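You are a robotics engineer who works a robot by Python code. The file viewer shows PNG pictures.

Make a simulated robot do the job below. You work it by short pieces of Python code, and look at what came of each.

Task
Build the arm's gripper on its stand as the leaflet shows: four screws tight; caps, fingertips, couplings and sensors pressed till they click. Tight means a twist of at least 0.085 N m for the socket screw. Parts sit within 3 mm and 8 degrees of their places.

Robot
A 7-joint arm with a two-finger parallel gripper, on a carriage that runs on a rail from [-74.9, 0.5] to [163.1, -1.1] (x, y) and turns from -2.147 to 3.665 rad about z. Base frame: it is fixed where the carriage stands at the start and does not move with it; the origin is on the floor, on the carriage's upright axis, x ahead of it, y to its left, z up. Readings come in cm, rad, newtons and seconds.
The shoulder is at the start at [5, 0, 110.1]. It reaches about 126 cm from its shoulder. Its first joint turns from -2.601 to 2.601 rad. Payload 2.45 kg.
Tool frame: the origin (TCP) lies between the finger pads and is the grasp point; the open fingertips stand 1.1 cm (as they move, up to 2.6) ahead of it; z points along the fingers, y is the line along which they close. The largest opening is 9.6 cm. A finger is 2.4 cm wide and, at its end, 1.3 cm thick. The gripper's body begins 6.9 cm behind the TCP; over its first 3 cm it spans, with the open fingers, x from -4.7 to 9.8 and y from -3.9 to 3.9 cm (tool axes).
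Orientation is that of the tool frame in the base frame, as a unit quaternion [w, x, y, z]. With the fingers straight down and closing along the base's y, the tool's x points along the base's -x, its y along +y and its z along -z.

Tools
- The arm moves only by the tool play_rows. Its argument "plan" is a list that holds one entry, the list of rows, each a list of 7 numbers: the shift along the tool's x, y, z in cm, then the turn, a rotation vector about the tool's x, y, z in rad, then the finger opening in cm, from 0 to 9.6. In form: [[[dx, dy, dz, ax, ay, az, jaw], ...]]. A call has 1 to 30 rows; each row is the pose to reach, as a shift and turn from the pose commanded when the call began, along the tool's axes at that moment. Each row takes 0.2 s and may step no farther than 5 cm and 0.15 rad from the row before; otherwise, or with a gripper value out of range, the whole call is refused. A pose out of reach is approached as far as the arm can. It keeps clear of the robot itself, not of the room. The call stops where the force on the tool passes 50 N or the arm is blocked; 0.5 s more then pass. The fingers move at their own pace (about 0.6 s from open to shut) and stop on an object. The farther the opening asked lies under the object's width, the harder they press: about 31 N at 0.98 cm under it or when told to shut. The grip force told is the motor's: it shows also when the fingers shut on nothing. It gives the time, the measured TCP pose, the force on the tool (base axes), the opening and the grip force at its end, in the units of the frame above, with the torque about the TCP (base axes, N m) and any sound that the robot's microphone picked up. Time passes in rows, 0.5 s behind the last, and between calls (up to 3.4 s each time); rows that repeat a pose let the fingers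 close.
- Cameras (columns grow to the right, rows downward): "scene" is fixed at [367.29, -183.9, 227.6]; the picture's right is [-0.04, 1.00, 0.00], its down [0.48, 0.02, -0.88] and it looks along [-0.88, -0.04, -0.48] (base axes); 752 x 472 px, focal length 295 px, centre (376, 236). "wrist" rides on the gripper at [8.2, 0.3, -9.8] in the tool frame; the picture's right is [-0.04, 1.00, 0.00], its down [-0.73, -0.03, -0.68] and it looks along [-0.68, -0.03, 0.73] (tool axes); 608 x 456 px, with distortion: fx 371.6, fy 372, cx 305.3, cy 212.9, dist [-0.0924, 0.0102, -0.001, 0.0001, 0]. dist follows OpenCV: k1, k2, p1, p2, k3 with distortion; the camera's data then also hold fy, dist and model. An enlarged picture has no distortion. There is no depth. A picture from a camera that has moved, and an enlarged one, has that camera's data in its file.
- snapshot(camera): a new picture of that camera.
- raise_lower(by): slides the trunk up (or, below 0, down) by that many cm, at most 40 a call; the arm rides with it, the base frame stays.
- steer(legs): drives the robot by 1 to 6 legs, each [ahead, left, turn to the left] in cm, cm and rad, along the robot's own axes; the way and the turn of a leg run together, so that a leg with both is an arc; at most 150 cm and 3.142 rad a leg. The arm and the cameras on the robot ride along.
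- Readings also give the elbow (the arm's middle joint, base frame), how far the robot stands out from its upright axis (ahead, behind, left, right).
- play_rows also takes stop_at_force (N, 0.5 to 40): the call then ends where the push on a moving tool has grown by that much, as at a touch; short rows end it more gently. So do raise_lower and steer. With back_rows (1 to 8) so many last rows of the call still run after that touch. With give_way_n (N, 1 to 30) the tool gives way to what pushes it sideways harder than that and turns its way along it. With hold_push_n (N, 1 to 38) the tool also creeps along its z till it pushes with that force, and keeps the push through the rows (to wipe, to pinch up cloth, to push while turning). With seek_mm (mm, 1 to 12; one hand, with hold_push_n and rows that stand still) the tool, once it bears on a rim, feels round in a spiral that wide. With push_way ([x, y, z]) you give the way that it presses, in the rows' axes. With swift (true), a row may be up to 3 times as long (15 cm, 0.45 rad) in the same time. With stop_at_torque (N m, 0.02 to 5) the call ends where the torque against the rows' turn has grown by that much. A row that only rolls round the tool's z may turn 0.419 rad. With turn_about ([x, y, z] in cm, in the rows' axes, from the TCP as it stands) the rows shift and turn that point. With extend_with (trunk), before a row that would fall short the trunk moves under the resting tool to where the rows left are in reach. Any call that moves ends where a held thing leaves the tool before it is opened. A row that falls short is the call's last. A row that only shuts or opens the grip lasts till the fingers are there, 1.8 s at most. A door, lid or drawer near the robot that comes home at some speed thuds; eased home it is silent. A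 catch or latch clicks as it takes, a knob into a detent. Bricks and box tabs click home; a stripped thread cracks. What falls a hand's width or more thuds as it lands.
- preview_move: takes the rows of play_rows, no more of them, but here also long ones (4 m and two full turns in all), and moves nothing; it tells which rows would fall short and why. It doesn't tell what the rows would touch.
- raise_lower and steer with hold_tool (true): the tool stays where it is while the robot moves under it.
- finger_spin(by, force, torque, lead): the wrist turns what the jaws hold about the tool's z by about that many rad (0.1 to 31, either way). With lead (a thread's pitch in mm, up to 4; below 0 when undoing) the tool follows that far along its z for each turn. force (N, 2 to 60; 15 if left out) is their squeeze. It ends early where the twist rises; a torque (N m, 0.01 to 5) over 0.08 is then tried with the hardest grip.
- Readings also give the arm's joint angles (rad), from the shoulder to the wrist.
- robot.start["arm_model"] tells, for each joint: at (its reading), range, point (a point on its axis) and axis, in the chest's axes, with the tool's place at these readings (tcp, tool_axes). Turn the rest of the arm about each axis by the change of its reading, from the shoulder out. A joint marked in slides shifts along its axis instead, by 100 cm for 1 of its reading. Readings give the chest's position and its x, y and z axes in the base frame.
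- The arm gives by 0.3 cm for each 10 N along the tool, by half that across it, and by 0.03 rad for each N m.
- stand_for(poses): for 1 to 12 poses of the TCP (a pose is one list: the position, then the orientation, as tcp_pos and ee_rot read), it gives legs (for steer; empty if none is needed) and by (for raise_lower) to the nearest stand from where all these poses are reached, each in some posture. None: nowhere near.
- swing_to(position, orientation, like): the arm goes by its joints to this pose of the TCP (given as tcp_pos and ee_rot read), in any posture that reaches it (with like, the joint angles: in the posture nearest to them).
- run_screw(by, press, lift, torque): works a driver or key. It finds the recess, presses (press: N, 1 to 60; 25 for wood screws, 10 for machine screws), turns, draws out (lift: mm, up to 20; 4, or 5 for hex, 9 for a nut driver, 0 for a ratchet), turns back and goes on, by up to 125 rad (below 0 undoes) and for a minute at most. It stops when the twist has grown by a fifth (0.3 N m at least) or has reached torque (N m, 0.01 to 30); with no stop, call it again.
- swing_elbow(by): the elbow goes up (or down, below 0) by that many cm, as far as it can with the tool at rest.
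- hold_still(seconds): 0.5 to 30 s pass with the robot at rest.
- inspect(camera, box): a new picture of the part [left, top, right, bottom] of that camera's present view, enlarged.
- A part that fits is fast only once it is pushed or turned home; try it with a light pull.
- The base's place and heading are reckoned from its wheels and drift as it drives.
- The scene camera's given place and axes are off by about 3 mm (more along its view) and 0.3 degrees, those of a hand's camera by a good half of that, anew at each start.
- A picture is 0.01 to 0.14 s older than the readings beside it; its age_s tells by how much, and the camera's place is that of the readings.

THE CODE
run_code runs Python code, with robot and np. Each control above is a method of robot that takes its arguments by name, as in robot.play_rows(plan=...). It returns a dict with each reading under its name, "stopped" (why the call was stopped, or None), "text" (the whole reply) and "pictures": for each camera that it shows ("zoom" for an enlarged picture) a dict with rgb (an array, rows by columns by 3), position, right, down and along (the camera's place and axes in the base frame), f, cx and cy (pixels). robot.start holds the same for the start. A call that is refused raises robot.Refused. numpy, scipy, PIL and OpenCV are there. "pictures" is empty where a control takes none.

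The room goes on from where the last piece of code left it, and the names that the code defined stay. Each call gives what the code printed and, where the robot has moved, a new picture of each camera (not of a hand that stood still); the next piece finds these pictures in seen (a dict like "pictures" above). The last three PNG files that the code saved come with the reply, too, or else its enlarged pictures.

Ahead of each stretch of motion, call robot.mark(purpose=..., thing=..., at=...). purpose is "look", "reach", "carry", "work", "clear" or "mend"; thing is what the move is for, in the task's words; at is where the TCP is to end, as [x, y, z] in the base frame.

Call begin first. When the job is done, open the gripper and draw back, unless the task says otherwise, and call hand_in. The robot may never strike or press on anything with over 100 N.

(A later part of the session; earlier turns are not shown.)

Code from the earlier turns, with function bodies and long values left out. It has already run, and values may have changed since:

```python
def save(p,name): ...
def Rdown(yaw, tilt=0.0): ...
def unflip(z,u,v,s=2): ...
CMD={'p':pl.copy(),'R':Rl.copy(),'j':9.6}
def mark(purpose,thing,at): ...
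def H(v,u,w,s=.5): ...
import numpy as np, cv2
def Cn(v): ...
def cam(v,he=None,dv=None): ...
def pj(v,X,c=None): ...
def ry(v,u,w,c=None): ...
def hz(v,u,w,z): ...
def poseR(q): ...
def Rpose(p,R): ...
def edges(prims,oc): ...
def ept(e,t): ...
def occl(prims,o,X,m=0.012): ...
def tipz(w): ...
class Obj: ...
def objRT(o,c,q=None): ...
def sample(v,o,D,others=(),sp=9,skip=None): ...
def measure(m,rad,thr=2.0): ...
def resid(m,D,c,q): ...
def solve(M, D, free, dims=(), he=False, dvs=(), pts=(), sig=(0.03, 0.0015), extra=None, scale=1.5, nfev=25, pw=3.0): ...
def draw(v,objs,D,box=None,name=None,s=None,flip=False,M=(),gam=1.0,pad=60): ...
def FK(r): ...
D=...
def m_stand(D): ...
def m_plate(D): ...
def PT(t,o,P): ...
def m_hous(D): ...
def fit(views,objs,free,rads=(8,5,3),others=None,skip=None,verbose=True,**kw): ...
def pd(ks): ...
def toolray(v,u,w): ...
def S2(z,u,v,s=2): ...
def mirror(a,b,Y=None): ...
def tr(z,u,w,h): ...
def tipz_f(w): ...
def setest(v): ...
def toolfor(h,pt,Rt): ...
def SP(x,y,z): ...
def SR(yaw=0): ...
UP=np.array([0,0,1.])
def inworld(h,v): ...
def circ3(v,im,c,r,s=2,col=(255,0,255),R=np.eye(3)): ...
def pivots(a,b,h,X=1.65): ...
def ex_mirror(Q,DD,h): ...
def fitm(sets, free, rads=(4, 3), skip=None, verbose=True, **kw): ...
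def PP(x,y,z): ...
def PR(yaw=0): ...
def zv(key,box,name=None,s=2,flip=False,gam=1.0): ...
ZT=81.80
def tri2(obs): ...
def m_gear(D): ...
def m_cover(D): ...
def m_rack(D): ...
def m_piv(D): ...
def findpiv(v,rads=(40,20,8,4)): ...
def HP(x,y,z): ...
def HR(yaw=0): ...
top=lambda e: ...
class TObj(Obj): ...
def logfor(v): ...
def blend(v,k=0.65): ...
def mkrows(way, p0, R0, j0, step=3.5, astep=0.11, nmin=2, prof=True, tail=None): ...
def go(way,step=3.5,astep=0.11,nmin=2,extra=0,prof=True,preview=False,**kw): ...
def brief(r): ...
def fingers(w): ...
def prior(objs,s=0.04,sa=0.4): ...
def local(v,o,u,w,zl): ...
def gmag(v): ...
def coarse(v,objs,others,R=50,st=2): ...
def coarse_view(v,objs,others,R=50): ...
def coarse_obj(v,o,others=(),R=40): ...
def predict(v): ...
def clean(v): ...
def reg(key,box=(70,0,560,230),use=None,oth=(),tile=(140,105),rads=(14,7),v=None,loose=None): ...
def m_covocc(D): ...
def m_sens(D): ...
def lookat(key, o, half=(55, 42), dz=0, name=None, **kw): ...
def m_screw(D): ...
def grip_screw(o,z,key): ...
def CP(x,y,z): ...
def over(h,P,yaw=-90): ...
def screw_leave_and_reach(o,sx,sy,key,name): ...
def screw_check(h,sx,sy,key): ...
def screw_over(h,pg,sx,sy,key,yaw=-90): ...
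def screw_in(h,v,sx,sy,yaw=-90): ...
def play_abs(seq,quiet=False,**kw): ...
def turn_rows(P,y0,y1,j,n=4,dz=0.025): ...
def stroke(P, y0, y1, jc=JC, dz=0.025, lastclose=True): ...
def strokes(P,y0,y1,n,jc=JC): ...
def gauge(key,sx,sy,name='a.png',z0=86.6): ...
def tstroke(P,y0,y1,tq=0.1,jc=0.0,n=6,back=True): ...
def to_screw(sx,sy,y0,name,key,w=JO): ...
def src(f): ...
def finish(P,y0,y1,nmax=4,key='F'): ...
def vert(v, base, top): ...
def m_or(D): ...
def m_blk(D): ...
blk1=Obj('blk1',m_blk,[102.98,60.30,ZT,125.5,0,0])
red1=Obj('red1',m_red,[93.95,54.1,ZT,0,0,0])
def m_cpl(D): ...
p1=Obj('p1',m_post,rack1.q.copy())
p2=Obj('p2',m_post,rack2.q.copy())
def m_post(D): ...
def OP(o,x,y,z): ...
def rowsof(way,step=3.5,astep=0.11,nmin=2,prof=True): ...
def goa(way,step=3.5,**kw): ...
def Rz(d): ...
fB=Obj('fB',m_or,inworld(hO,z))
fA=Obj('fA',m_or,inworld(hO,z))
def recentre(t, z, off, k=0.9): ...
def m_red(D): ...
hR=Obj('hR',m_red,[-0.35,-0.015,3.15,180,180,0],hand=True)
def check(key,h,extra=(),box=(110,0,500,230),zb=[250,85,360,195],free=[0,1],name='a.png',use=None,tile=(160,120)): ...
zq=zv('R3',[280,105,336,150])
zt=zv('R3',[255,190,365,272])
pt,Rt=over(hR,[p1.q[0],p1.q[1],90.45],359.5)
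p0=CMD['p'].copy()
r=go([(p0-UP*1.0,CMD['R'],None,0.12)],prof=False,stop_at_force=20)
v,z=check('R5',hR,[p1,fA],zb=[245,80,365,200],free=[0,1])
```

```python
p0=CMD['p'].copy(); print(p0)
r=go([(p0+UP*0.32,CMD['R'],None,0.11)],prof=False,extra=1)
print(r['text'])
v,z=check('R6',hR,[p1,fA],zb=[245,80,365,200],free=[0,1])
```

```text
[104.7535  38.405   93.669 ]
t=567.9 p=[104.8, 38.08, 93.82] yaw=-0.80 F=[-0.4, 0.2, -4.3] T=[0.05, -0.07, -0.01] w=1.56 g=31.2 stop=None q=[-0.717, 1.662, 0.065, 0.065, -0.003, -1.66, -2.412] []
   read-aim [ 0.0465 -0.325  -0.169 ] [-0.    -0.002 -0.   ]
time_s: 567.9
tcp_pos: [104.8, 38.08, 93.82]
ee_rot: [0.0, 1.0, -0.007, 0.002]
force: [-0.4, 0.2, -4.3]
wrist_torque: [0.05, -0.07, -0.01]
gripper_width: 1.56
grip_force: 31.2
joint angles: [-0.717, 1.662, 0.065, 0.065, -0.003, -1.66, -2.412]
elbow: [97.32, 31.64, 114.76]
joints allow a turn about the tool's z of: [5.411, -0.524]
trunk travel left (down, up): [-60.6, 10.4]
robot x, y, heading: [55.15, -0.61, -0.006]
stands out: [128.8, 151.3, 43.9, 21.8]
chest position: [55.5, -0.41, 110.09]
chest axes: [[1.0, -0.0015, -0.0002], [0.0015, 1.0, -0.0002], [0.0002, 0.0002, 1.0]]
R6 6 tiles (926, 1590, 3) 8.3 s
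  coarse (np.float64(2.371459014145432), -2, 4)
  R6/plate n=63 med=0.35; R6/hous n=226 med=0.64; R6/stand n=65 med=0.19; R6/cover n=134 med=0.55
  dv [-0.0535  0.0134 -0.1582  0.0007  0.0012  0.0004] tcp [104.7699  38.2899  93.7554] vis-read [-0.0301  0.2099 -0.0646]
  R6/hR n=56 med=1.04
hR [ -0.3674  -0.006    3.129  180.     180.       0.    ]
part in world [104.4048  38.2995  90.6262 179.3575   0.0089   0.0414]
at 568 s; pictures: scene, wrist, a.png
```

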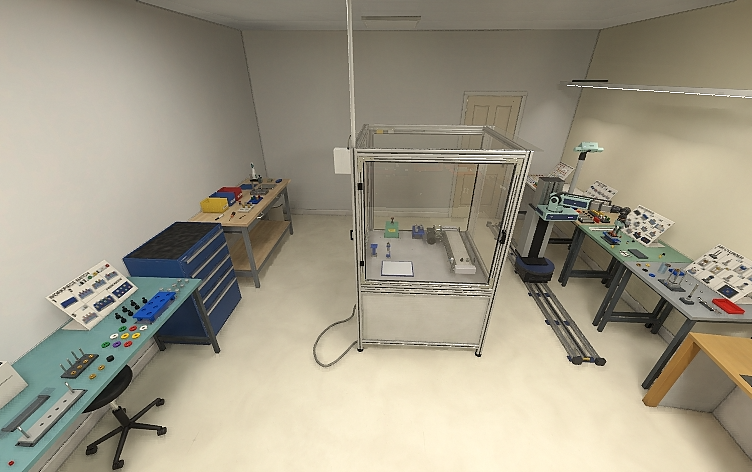

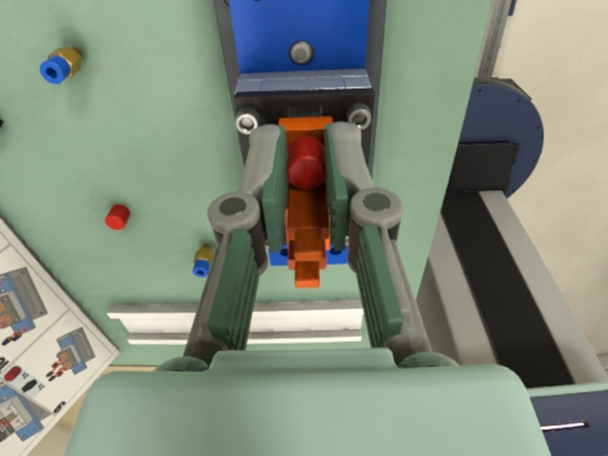

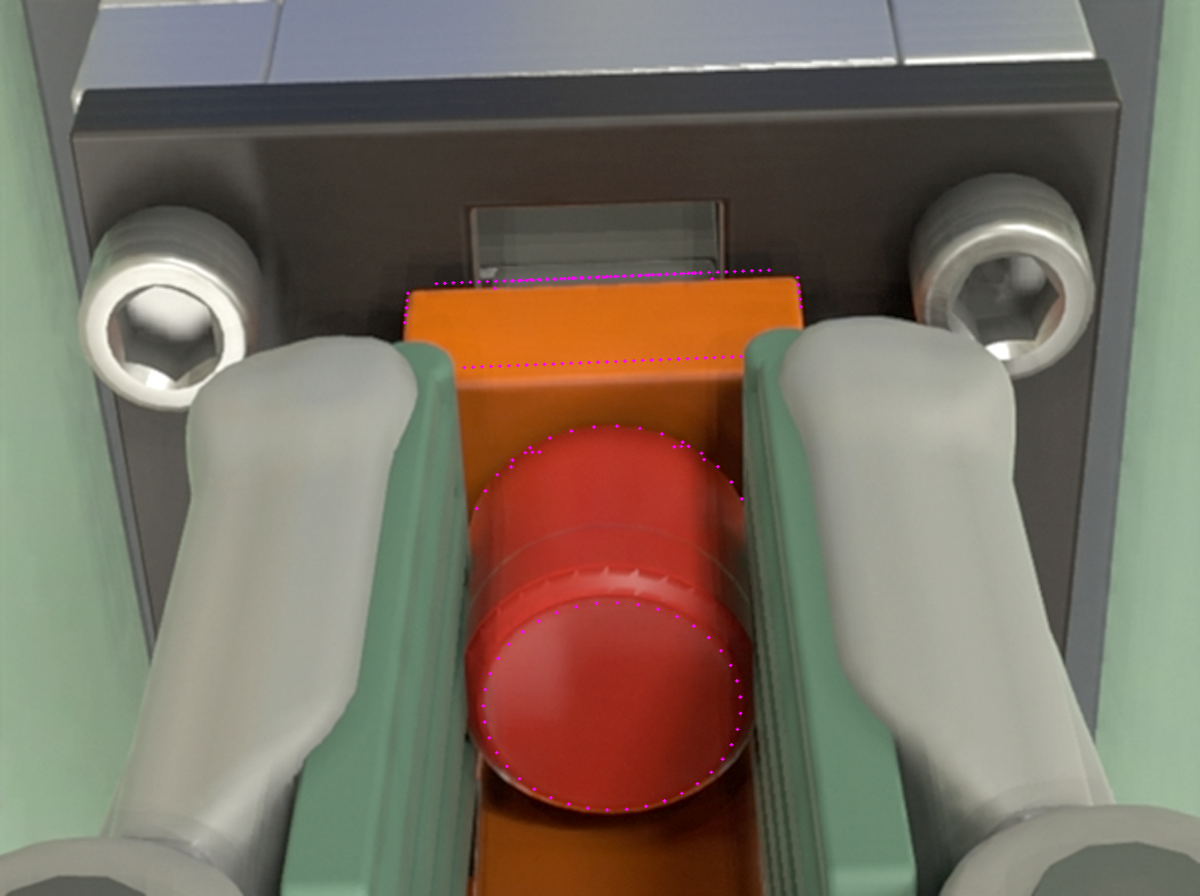

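```python
capA=Obj('capA',m_red,[104.39,38.30,90.55,0,0,0]); DONE=[fA,fB,capA]
CMD['p']=cam(v)[2]+UP*0.13; CMD['R']=Rdown(359.3)
p0=CMD['p'].copy(); R0=CMD['R'].copy()
mark('clear','cap',p0+[1.2,0,1.9])
go([(p0-UP*0.1,R0,3.0)],nmin=2,extra=0)
yg=275; Rg=Rdown(yg); pg=red1.q[:3]+Rg[:,0]*0.35+UP*(0.35+2.75)
mark('reach','cap',pg)
r=goa([(p0+[1.2,0,2.0],R0,3.0,1.0),(p0+[1.0,4.5,2.8],Rdown(356)),(np.array([99.5,48.5,94]),Rdown(315)),(pg+UP*2.8+[0.3,-0.3,0],Rg,None,2.0),(pg+UP*0.9,Rg,None,0.8),(pg,Rg,None,0.45)],step=3.2)
z=lookat('R7',red1,half=(50,38),dz=0.8)
t=Obj('t',m_red,red1.q.copy()); print(coarse_obj(z,t,R=50)); fitm([(z,[t],[t])],{t:[0,1]},rads=(6,4,3))
draw(z,[t],D,name='a.png',box=(0,0,999,999)); c=cam(z); print('in tool',c[3].T@(t.q[:3]-c[2]), c[2],CMD['p'])
```

```text
t=569.1 p=[104.81, 38.16, 93.98] yaw=-0.80 F=[0.1, -0.6, -0.3] T=[-0.01, 0.02, 0.01] w=2.96 g=0.0 stop=None q=[-0.717, 1.665, 0.065, 0.065, -0.003, -1.663, -2.412] []
   read-aim [ 0.0401 -0.1299  0.1946] [-0.     -0.004  -0.0018]
t=573.7 p=[93.97, 53.53, 85.01] yaw=-84.73 F=[-0.3, -0.2, -0.8] T=[-0.02, -0.01, 0.01] w=2.96 g=0.1 stop=None q=[-1.018, 1.517, 0.087, 0.087, -0.009, -1.513, -0.648] []
   read-aim [-0.0113 -0.057   0.11  ] [-0.0025 -0.0086  0.0047]
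(np.float64(2.2694175855741117), 6, -4)
  R7/t n=86 med=0.54
t [93.9165 53.9033 81.8     0.      0.      0.    ]
in tool [-0.3057  0.0317  3.1421] [93.9451 53.6044 84.9428] [93.9813 53.587  84.9   ]
at 574 s; pictures: scene, wrist, a.png
```

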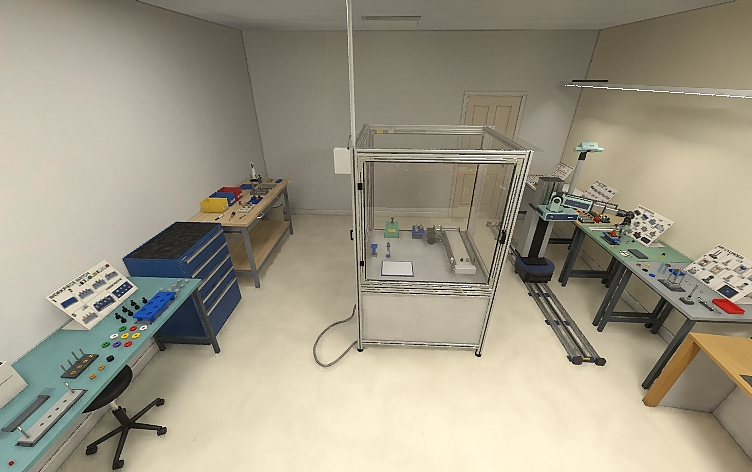

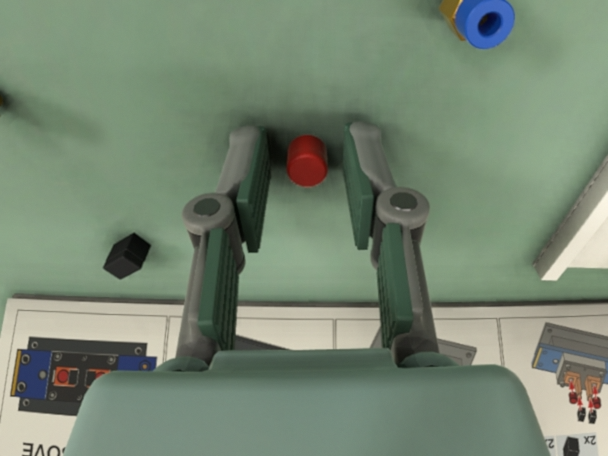

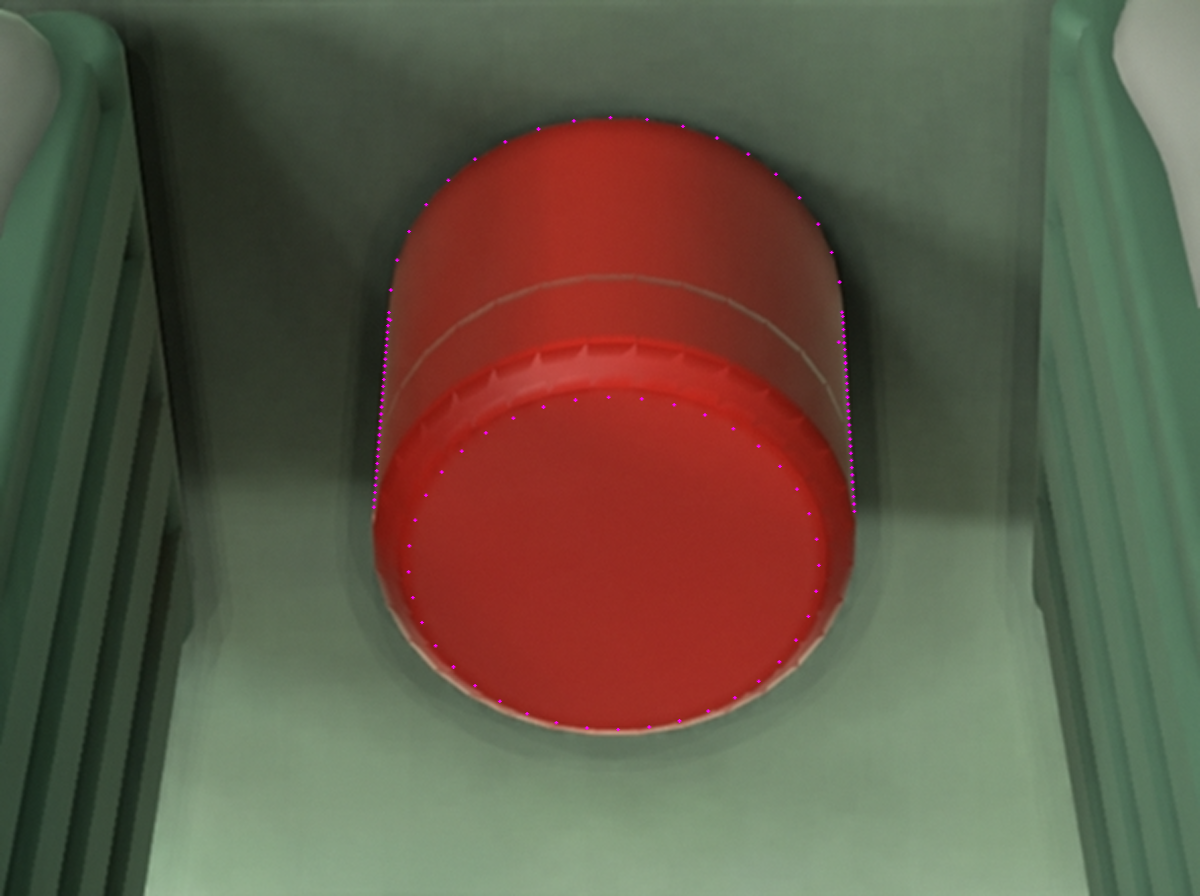

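```python
zk=zv('R7',[92,228,164,284]); t2=Obj('t2',m_blk,blk1.q.copy()); coarse_obj(zk,t2,R=50); fitm([(zk,[t2],[t2])],{t2:[0,1,3]},rads=(6,4,3)); print(blk1.q)
h2=Obj('h2',m_red,t.q.copy()); fitm([(z,[h2],[h2])],{h2:[0,1,2]},rads=(3,3))
pg=CMD['p'].copy()
r=go([(pg,Rg,0.4)],nmin=2,extra=1,prof=False)
z=zv('R8',[255,120,355,200]); predict(z)
hR=Obj('hR',m_red,[-0.31,-0.015,3.12,180,180,0],hand=True)
print(coarse_obj(z,hR,R=40)); fitm([(z,[hR],[hR])],{hR:[0,1]},rads=(6,4,3)); draw(z,[hR],D,name='b.png',box=(0,0,999,999))
pt,Rt=over(hR,[p2.q[0],p2.q[1],90.45],179.5)
mark('carry','cap',pt)
r=goa([(pg+UP*2.0+[0,-0.1,0],Rdown(272),None,1.4),(np.array([94.5,49,92]),Rdown(240)),(np.array([95.8,41.5,pt[2]+2.6]),Rdown(190)),(pt+[-1.0,0,2.1],Rt,None,1.0),(pt+[-0.25,0,1.5],Rt,None,0.35)],step=3.2)
v,z=check('R9',hR,[p2,fB],zb=[245,60,365,200])
zq=zv('R9',[280,105,336,150]); draw(zq,[p2],D,name='c.png',box=(0,0,999,999),gam=.55)
```

```text
R7/t2 n=179 med=0.70
t2 [102.892   60.1786  81.8    125.8905   0.       0.    ]
[102.9798  60.2807  81.8    125.8666   0.       0.    ]
  R7/h2 n=86 med=0.55
h2 [93.9167 53.9006 81.8038  0.      0.      0.    ]
t=575.1 p=[93.97, 53.52, 85.01] yaw=-84.73 F=[0.8, -0.1, 0.7] T=[-0.01, 0.02, -0.01] w=1.57 g=31.1 stop=None q=[-1.018, 1.517, 0.087, 0.087, -0.009, -1.513, -0.648] ['mean force: [-0.17, 0.24, -0.02]']
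   read-aim [-0.0113 -0.067   0.11  ] [-0.0025 -0.0086  0.0047]
(np.float64(2.2831235407015544), 0, 0)
  R8/hR n=55 med=0.77
hR [ -0.3003  -0.0065   3.12   180.     180.       0.    ]
t=579.7 p=[98.87, 38.26, 95.21] yaw=179.43 F=[-0.4, 0.6, -0.5] T=[0.0, -0.01, 0.02] w=1.57 g=30.7 stop=None q=[-0.792, 1.695, 0.044, 0.044, -0.007, -1.688, 0.799] []
   read-aim [-0.0098 -0.2091  0.14  ] [-0.     -0.01   -0.0013]
R9 6 tiles (926, 1590, 3) 7.7 s
  coarse (np.float64(2.2090671129479778), 0, -4)
  R9/plate n=37 med=0.30; R9/hous n=209 med=0.77; R9/stand n=67 med=0.19; R9/cover n=135 med=0.41
  dv [-0.0797  0.0599 -0.0336 -0.0002 -0.0011  0.001 ] tcp [98.9204 38.4443 95.2022] vis-read [ 0.0504  0.1843 -0.0078]
  R9/hR n=51 med=0.73
hR [ -0.2994   0.0006   3.12   180.     180.       0.    ]
part in world [99.2595 38.4411 92.0863 -0.4544 -0.0211 -0.7296]
at 580 s; pictures: scene, wrist, b.png, a.png, c.png
```

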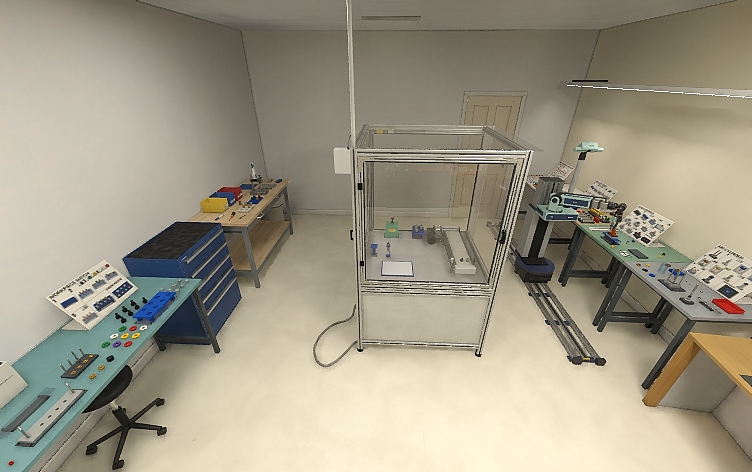

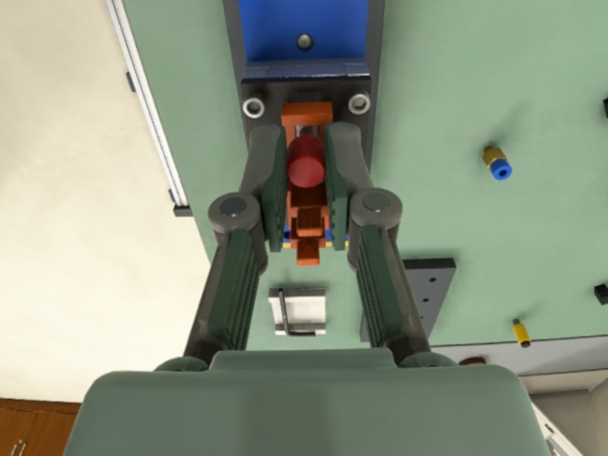

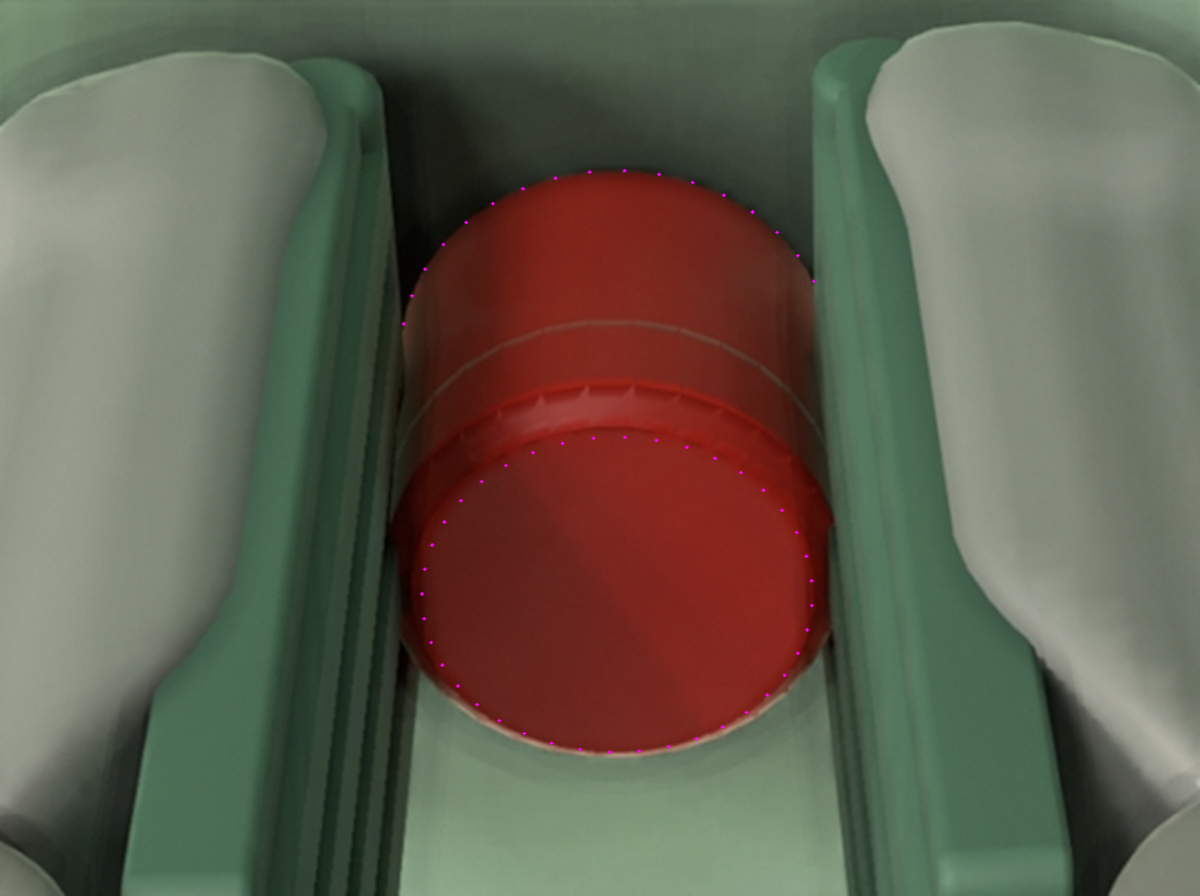

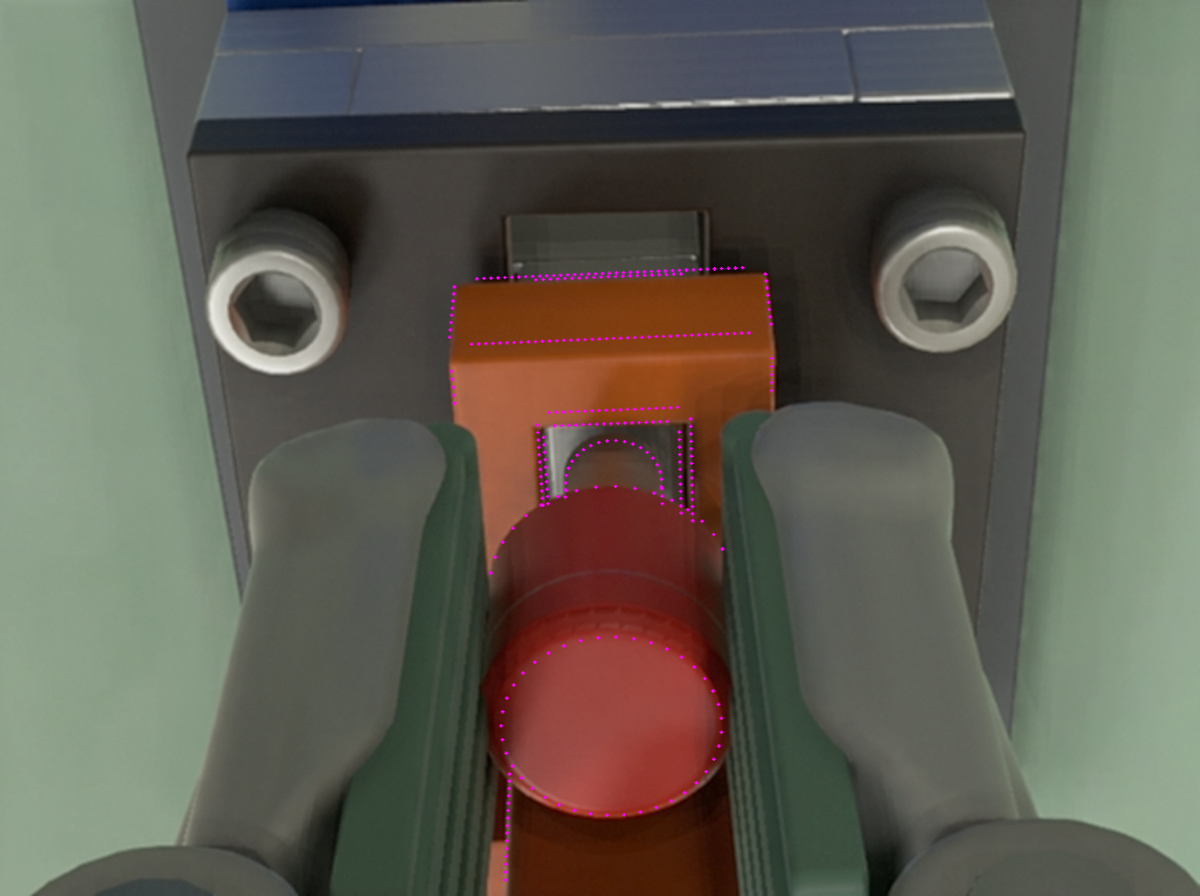

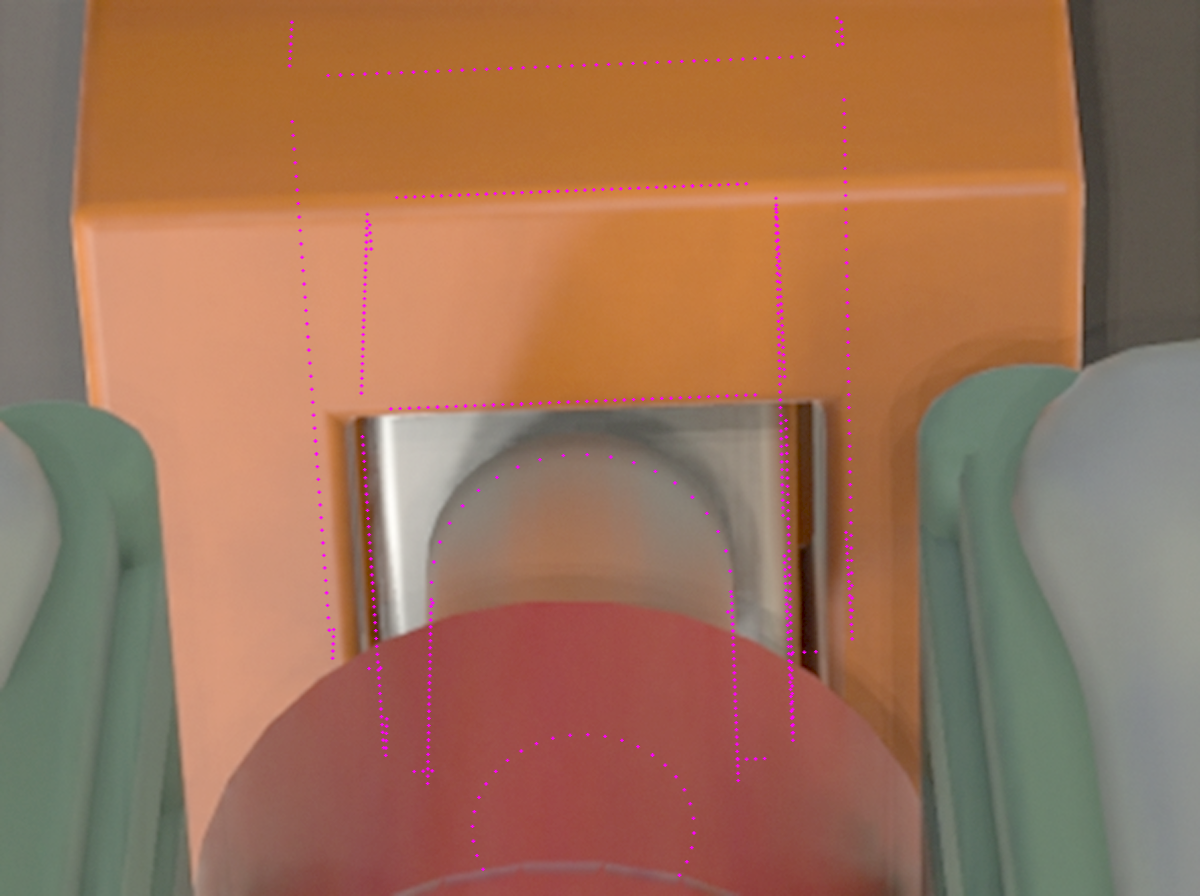

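```python
zk2=zv('R9',[560,275,608,311],'c.png',gam=.6)
p2.q[:2]=[99.39,38.46]; hR.q[1]=-0.008
blend(v,0.9)
pt,Rt=over(hR,[p2.q[0],p2.q[1],90.45],179.5)
r=go([(pt+UP*1.35,Rt,None,0.12),(pt+UP*0.85,Rt,None,0.13),(pt+UP*0.33,Rt,None,0.2)],prof=False,stop_at_force=4)
def press(thing,d,F=20,travel=0.25):
    p0=CMD['p'].copy(); R0=CMD['R'].copy(); mark('work',thing,p0-UP*travel)
    r=go([(p0-UP*d,R0,None,0.12)],prof=False,stop_at_force=F)
    CMD['p'][:2]=p0[:2]; CMD['R']=R0
    return r
def tug(d=0.3):
    p0=CMD['p'].copy(); return go([(p0+UP*d,CMD['R'],None,0.11)],prof=False,extra=1)
if r['stopped'] is None:
    r=press('cap',1.05)
    if 'snap' in r['text']: r=tug(0.32)
v,z=check('R10',hR,[p2,fB],zb=[245,80,365,200])
```

```text
est-cmd [ 0.0406 -0.0248  0.1322] [-0.0005 -0.0127  0.0008]
t=582.2 p=[98.98, 38.31, 94.5] yaw=179.54 F=[0.2, -0.4, 0.4] T=[0.02, 0.0, -0.01] w=1.57 g=30.9 stop=stopped in row 10: the force on the tool changed by as much as was asked; the commanded pose now lies on the row's line, as far along as the tool got q=[-0.787, 1.679, 0.045, 0.045, 0.002, -1.682, 0.796] []
   read-aim [-0.1107 -0.1606  0.6   ] [0.     0.004  0.0007]
R10 6 tiles (926, 1590, 3) 7.3 s
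  coarse (np.float64(2.180030707330513), 0, 4)
  R10/plate n=42 med=0.45; R10/hous n=206 med=0.67; R10/stand n=66 med=0.27; R10/cover n=137 med=0.40
  dv [-0.1224  0.0978 -0.0893  0.0007 -0.0005  0.0009] tcp [99.0028 38.4901 94.3618] vis-read [ 0.0228  0.1801 -0.1382]
  R10/hR n=57 med=1.04
hR [ -0.2989  -0.009    3.12   180.     180.       0.    ]
part in world [99.2994 38.4738 91.2416 -0.4727 -0.0908  0.0402]
at 582 s; pictures: scene, wrist, c.png, a.png
```

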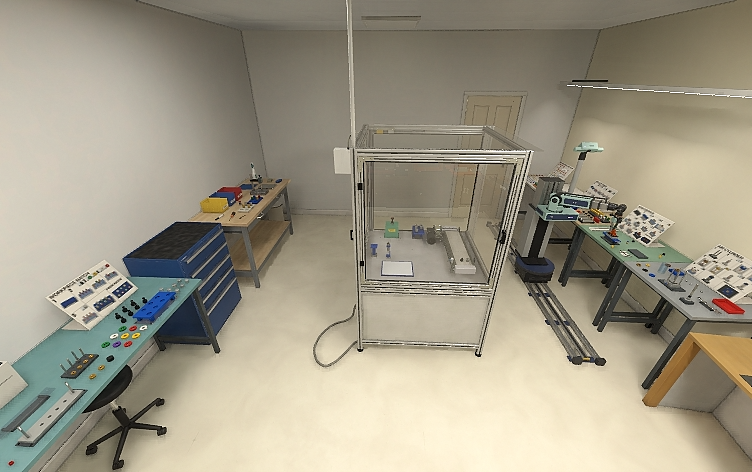

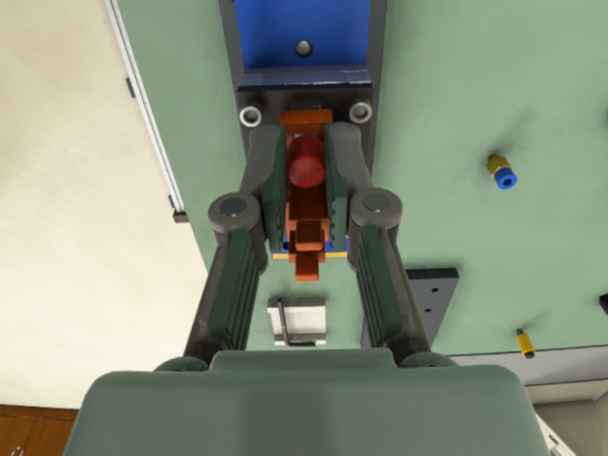

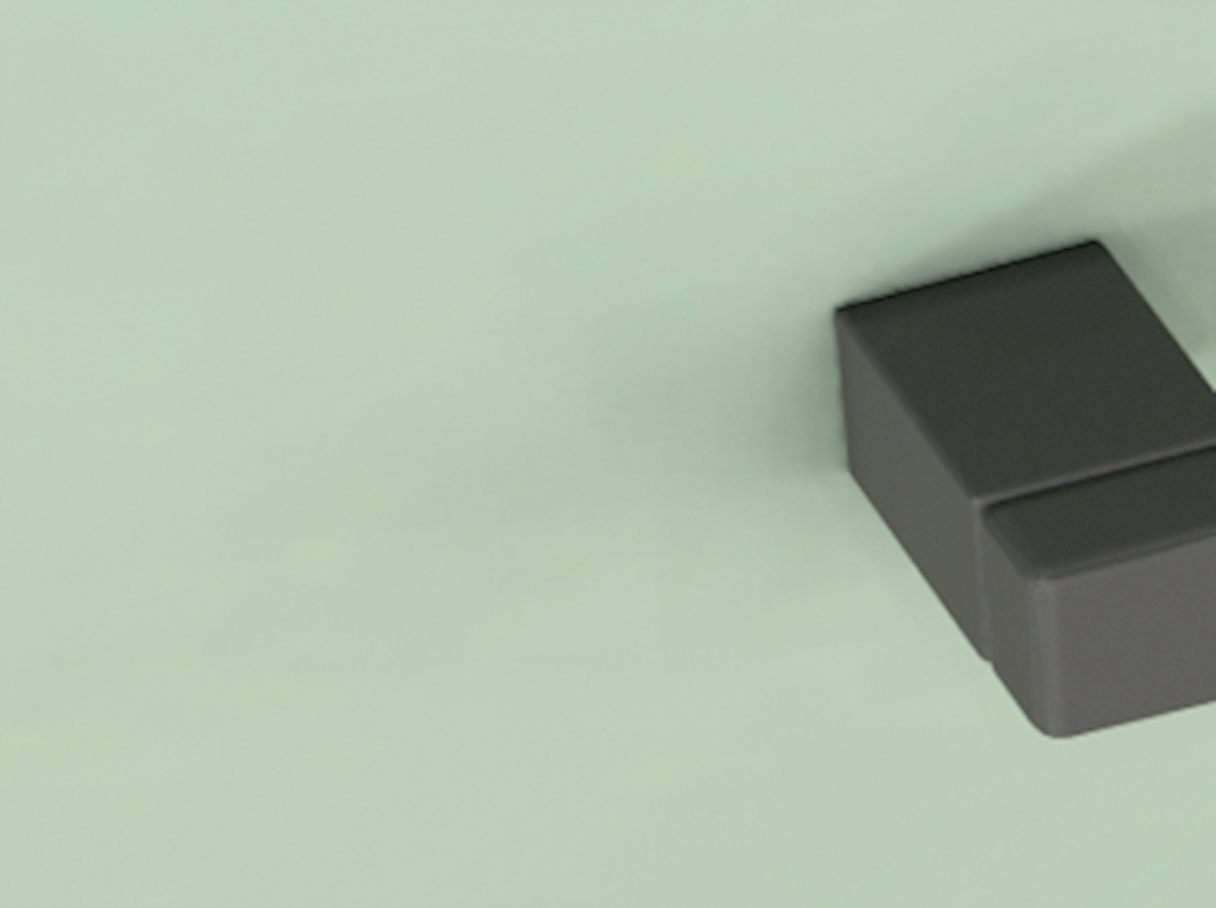

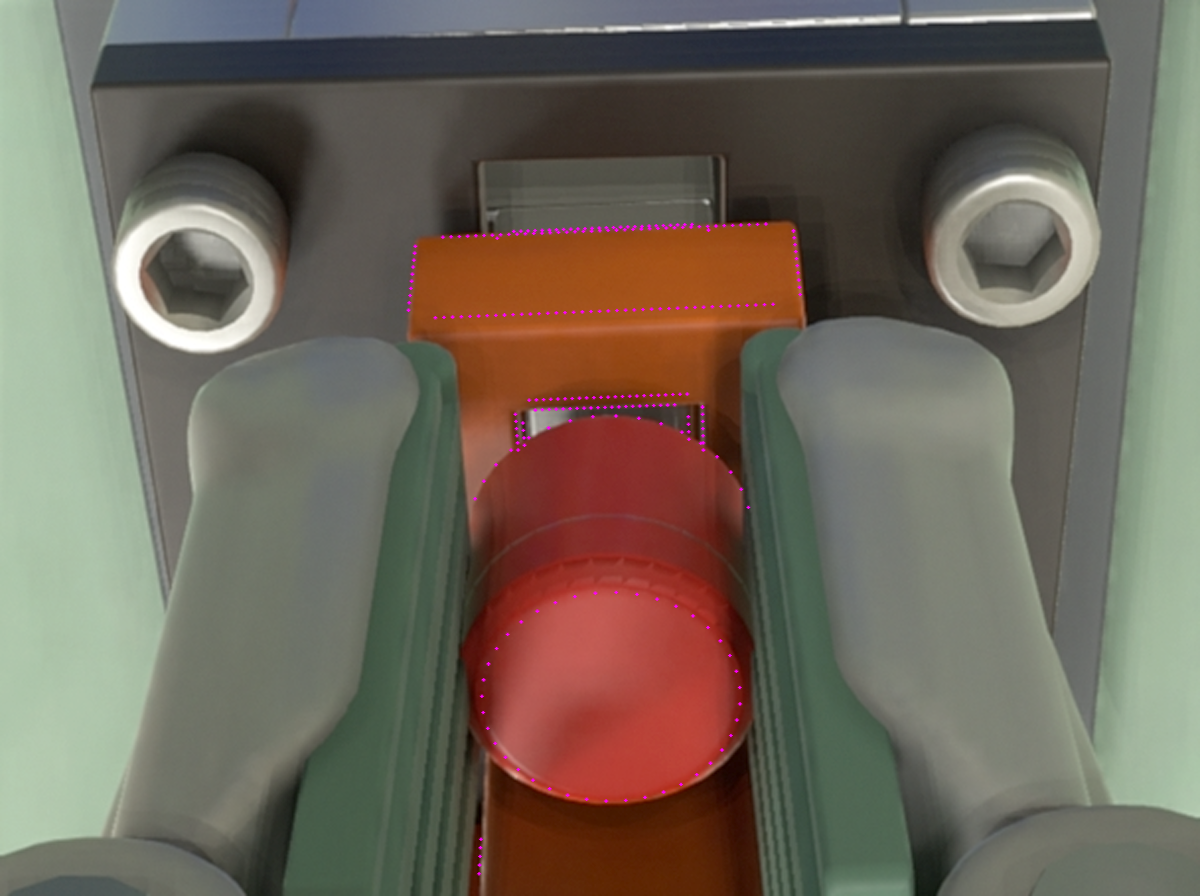

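```python
setest(v)
pt,Rt=over(hR,[99.375,38.46,90.45],179.5)
r=go([(pt+UP*0.82,Rt,None,0.08),(pt+UP*0.33,Rt,None,0.16)],prof=False,stop_at_force=6)
if r['stopped'] is None:
    r=press('cap',1.05)
    if 'snap' in r['text']: r=tug(0.32)
v,z=check('R11',hR,[p2,fB],zb=[245,80,365,200])
```

```text
est-cmd [-0.0235 -0.0066 -0.1173] [-0.0016 -0.0033 -0.0002]
t=583.5 p=[99.1, 38.41, 93.91] yaw=179.54 F=[0.6, -0.3, 0.4] T=[0.01, 0.03, 0.0] w=1.57 g=31.0 stop=None q=[-0.787, 1.672, 0.045, 0.045, 0.002, -1.676, 0.794] []
   read-aim [ 0.0239 -0.0616  0.01  ] [0.     0.004  0.0007]
t=586.1 p=[99.15, 38.37, 93.73] yaw=179.54 F=[-1.0, -0.6, 0.9] T=[-0.01, 0.03, 0.0] w=1.57 g=30.7 stop=stopped in row 9: the force on the tool changed by as much as was asked; the commanded pose now lies on the row's line, as far along as the tool got q=[-0.785, 1.667, 0.045, 0.045, 0.002, -1.667, 0.794] ['heard: snap']
   read-aim [ 0.0739 -0.1016  0.88  ] [ 0.002  -0.      0.0007]
t=587.0 p=[99.16, 38.31, 93.86] yaw=179.54 F=[-0.5, -0.6, -4.8] T=[0.03, 0.04, 0.01] w=1.57 g=31.6 stop=None q=[-0.787, 1.669, 0.045, 0.045, 0.002, -1.669, 0.794] []
   read-aim [ 0.0839 -0.1616 -0.18  ] [ 0.002  -0.      0.0007]
R11 6 tiles (926, 1590, 3) 7.2 s
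  coarse (np.float64(2.1913328530026104), 2, 4)
  R11/plate n=40 med=0.36; R11/hous n=223 med=0.73; R11/stand n=65 med=0.24; R11/cover n=138 med=0.44
  dv [-0.1001 -0.0216 -0.0634 -0.0002 -0.0007  0.0011] tcp [99.1592 38.4932 93.757 ] vis-read [-0.0008  0.1832 -0.103 ]
  R11/hR n=53 med=0.90
hR [ -0.2988  -0.0243   3.12   180.     180.       0.    ]
part in world [99.464  38.4657 90.6376 -0.4638 -0.0131 -0.1136]
at 587 s; pictures: scene, wrist, a.png
```

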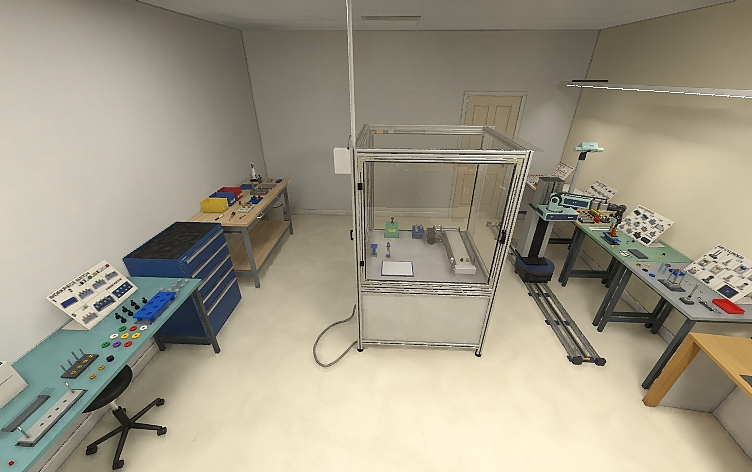

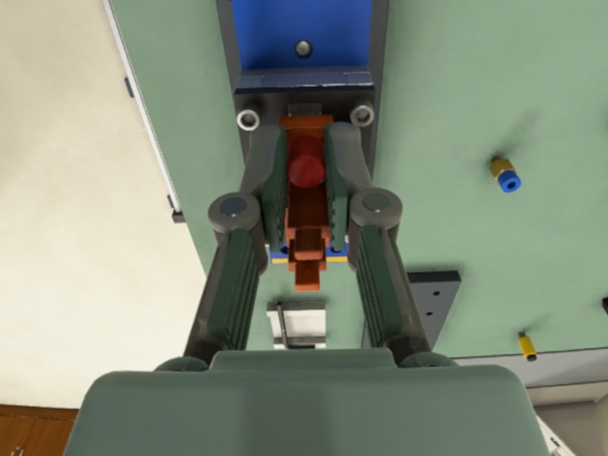

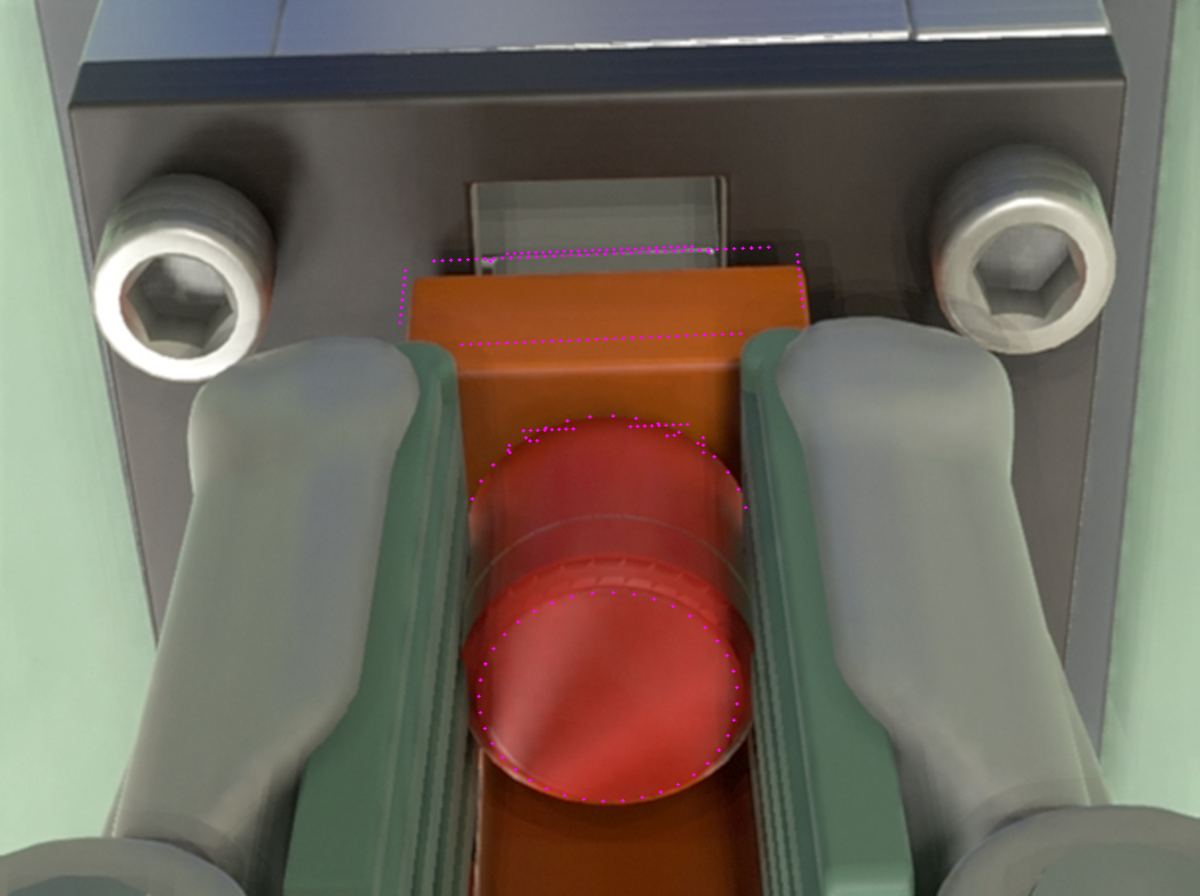

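```python
A=hz(*S2(zk2,836,310),ZT); B=hz(*S2(zk2,1098,240),ZT); C=hz(*S2(zk2,850,470),ZT); print(A,B,C,np.linalg.norm(B-A),np.linalg.norm(C-A))
e=(B-A)/np.linalg.norm(B-A); yawx=np.degrees(np.arctan2(e[1],e[0]))-90
ctr=(B+C)/2; blk2=Obj('blk2',m_blk,[ctr[0],ctr[1],ZT,yawx,0,0]); fitm([(zk2,[blk2],[blk2])],{blk2:[0,1,3]},rads=(10,6,3)); draw(zk2,[blk2],D,name='a.png',box=(300,0,999,999),gam=.6)
CMD['p']=cam(v)[2]+UP*0.14
p0=CMD['p']+[-0.13,0,-0.16]
r=go([(p0,CMD['R'])],nmin=2,prof=False)
v,z=check('R12',hR,[p2,fB],zb=[245,80,365,200],name='b.png')
```

```text
[125.7812  70.2667  81.8   ] [125.2142  71.2895  81.8   ] [127.2901  71.103   81.8   ] 1.1694976965584118 1.7251171476134026
  R9/blk2 n=23 med=0.12
blk2 [126.2071  71.1386  81.8     30.2287   0.       0.    ]
t=587.5 p=[99.16, 38.31, 93.86] yaw=179.54 F=[0.5, -0.7, -3.2] T=[0.08, -0.01, -0.02] w=1.57 g=31.3 stop=None q=[-0.787, 1.669, 0.045, 0.045, 0.002, -1.669, 0.794] []
   read-aim [ 0.1308 -0.1832  0.123 ] [ 0.002  -0.      0.0007]
R12 6 tiles (926, 1590, 3) 7.6 s
  coarse (np.float64(2.2640341542672004), 2, -2)
  R12/plate n=40 med=0.31; R12/hous n=221 med=0.68; R12/stand n=65 med=0.23; R12/cover n=138 med=0.42
  dv [-0.0959 -0.0259 -0.0704 -0.0003 -0.0006  0.0012] tcp [99.1587 38.4927 93.7543] vis-read [-0.0013  0.1827 -0.1057]
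  R12/hR n=52 med=0.88
hR [ -0.299   -0.0275   3.12   180.     180.       0.    ]
part in world [99.4649 38.4629 90.635  -0.4587  0.0033 -0.1367]
at 588 s; pictures: scene, wrist, a.png, b.png
```

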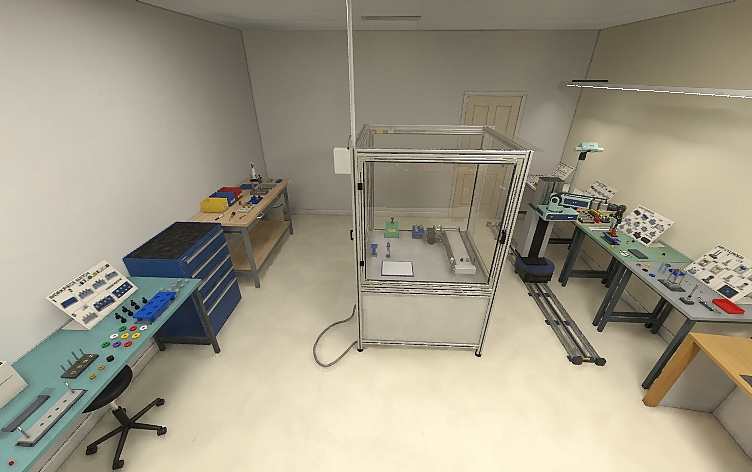

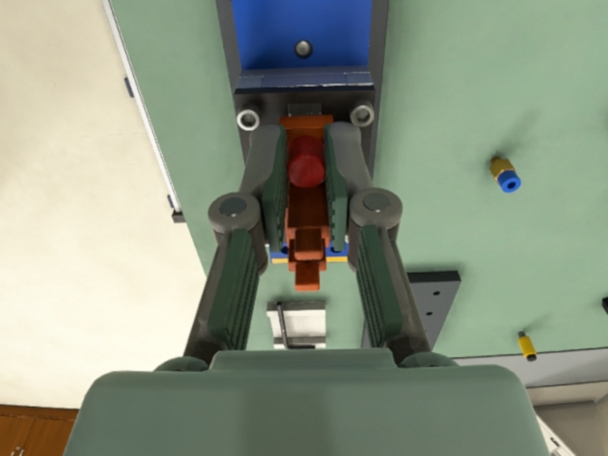

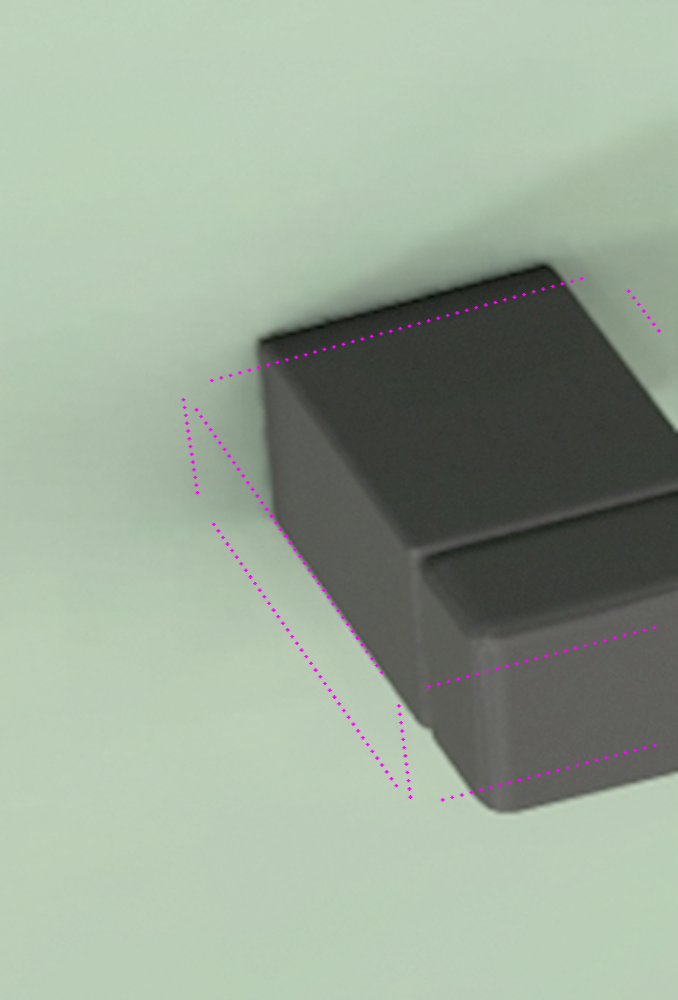

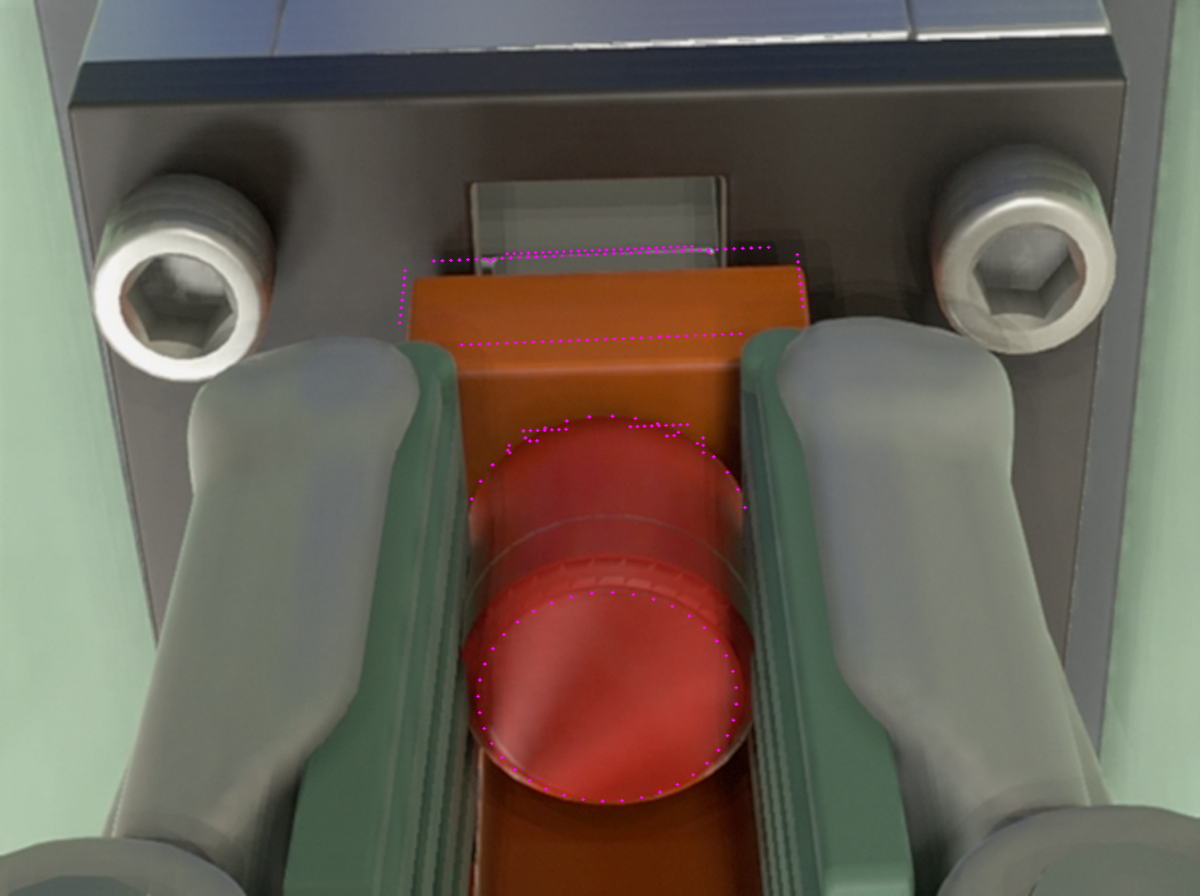

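```python
blk2.q[:]=[ctr[0],ctr[1],ZT,yawx+90,0,0]; fitm([(zk2,[blk2],[blk2])],{blk2:[0,1,3]},rads=(8,5,3)); draw(zk2,[blk2],D,name='b.png',box=(300,0,999,999),gam=.6)
capB=Obj('capB',m_red,[99.46,38.47,90.55,0,0,0]); fB.q[:2]=[99.47,38.48]; p2.q[:2]=[99.46,38.47]; DONE=[fA,fB,capA,capB]
p0=CMD['p'].copy(); R0=Rdown(179.5)
mark('clear','cap',p0+[-1.2,0,1.9])
go([(p0,R0,3.1)],nmin=2,extra=0)
yg=blk2.q[3]; Rg=Rdown(yg); pg=blk2.q[:3]+Rg[:,0]*0.15+UP*(0.4+2.75)
mark('reach','fingertip',pg)
way=[(p0+[-1.2,0,2.0],R0,3.1,1.0),(p0+[-0.5,4.8,3.0],Rdown(178)),(np.array([113,58,95]),Rdown(148)),(pg+UP*3.5+[-0.8,-0.8,0],Rg),(pg+UP*1.6,Rg,None,1.2),(pg,Rg,None,0.5)]
goa(way,step=3.4,preview=True)
```

```text
R9/blk2 n=84 med=0.48
blk2 [126.2417  71.1614  81.8    119.2614   0.       0.    ]
t=588.4 p=[99.12, 38.44, 93.83] yaw=179.66 F=[0.0, -0.3, 0.8] T=[-0.02, 0.01, 0.0] w=3.01 g=0.1 stop=None q=[-0.787, 1.669, 0.045, 0.045, 0.005, -1.672, 0.794] ['mean force: [0.5, 0.01, -0.86]']
   read-aim [ 0.0908 -0.0532  0.093 ] [0.002  0.004  0.0027]
21 every row is in reach
at 588 s; pictures: scene, wrist, b.png
```

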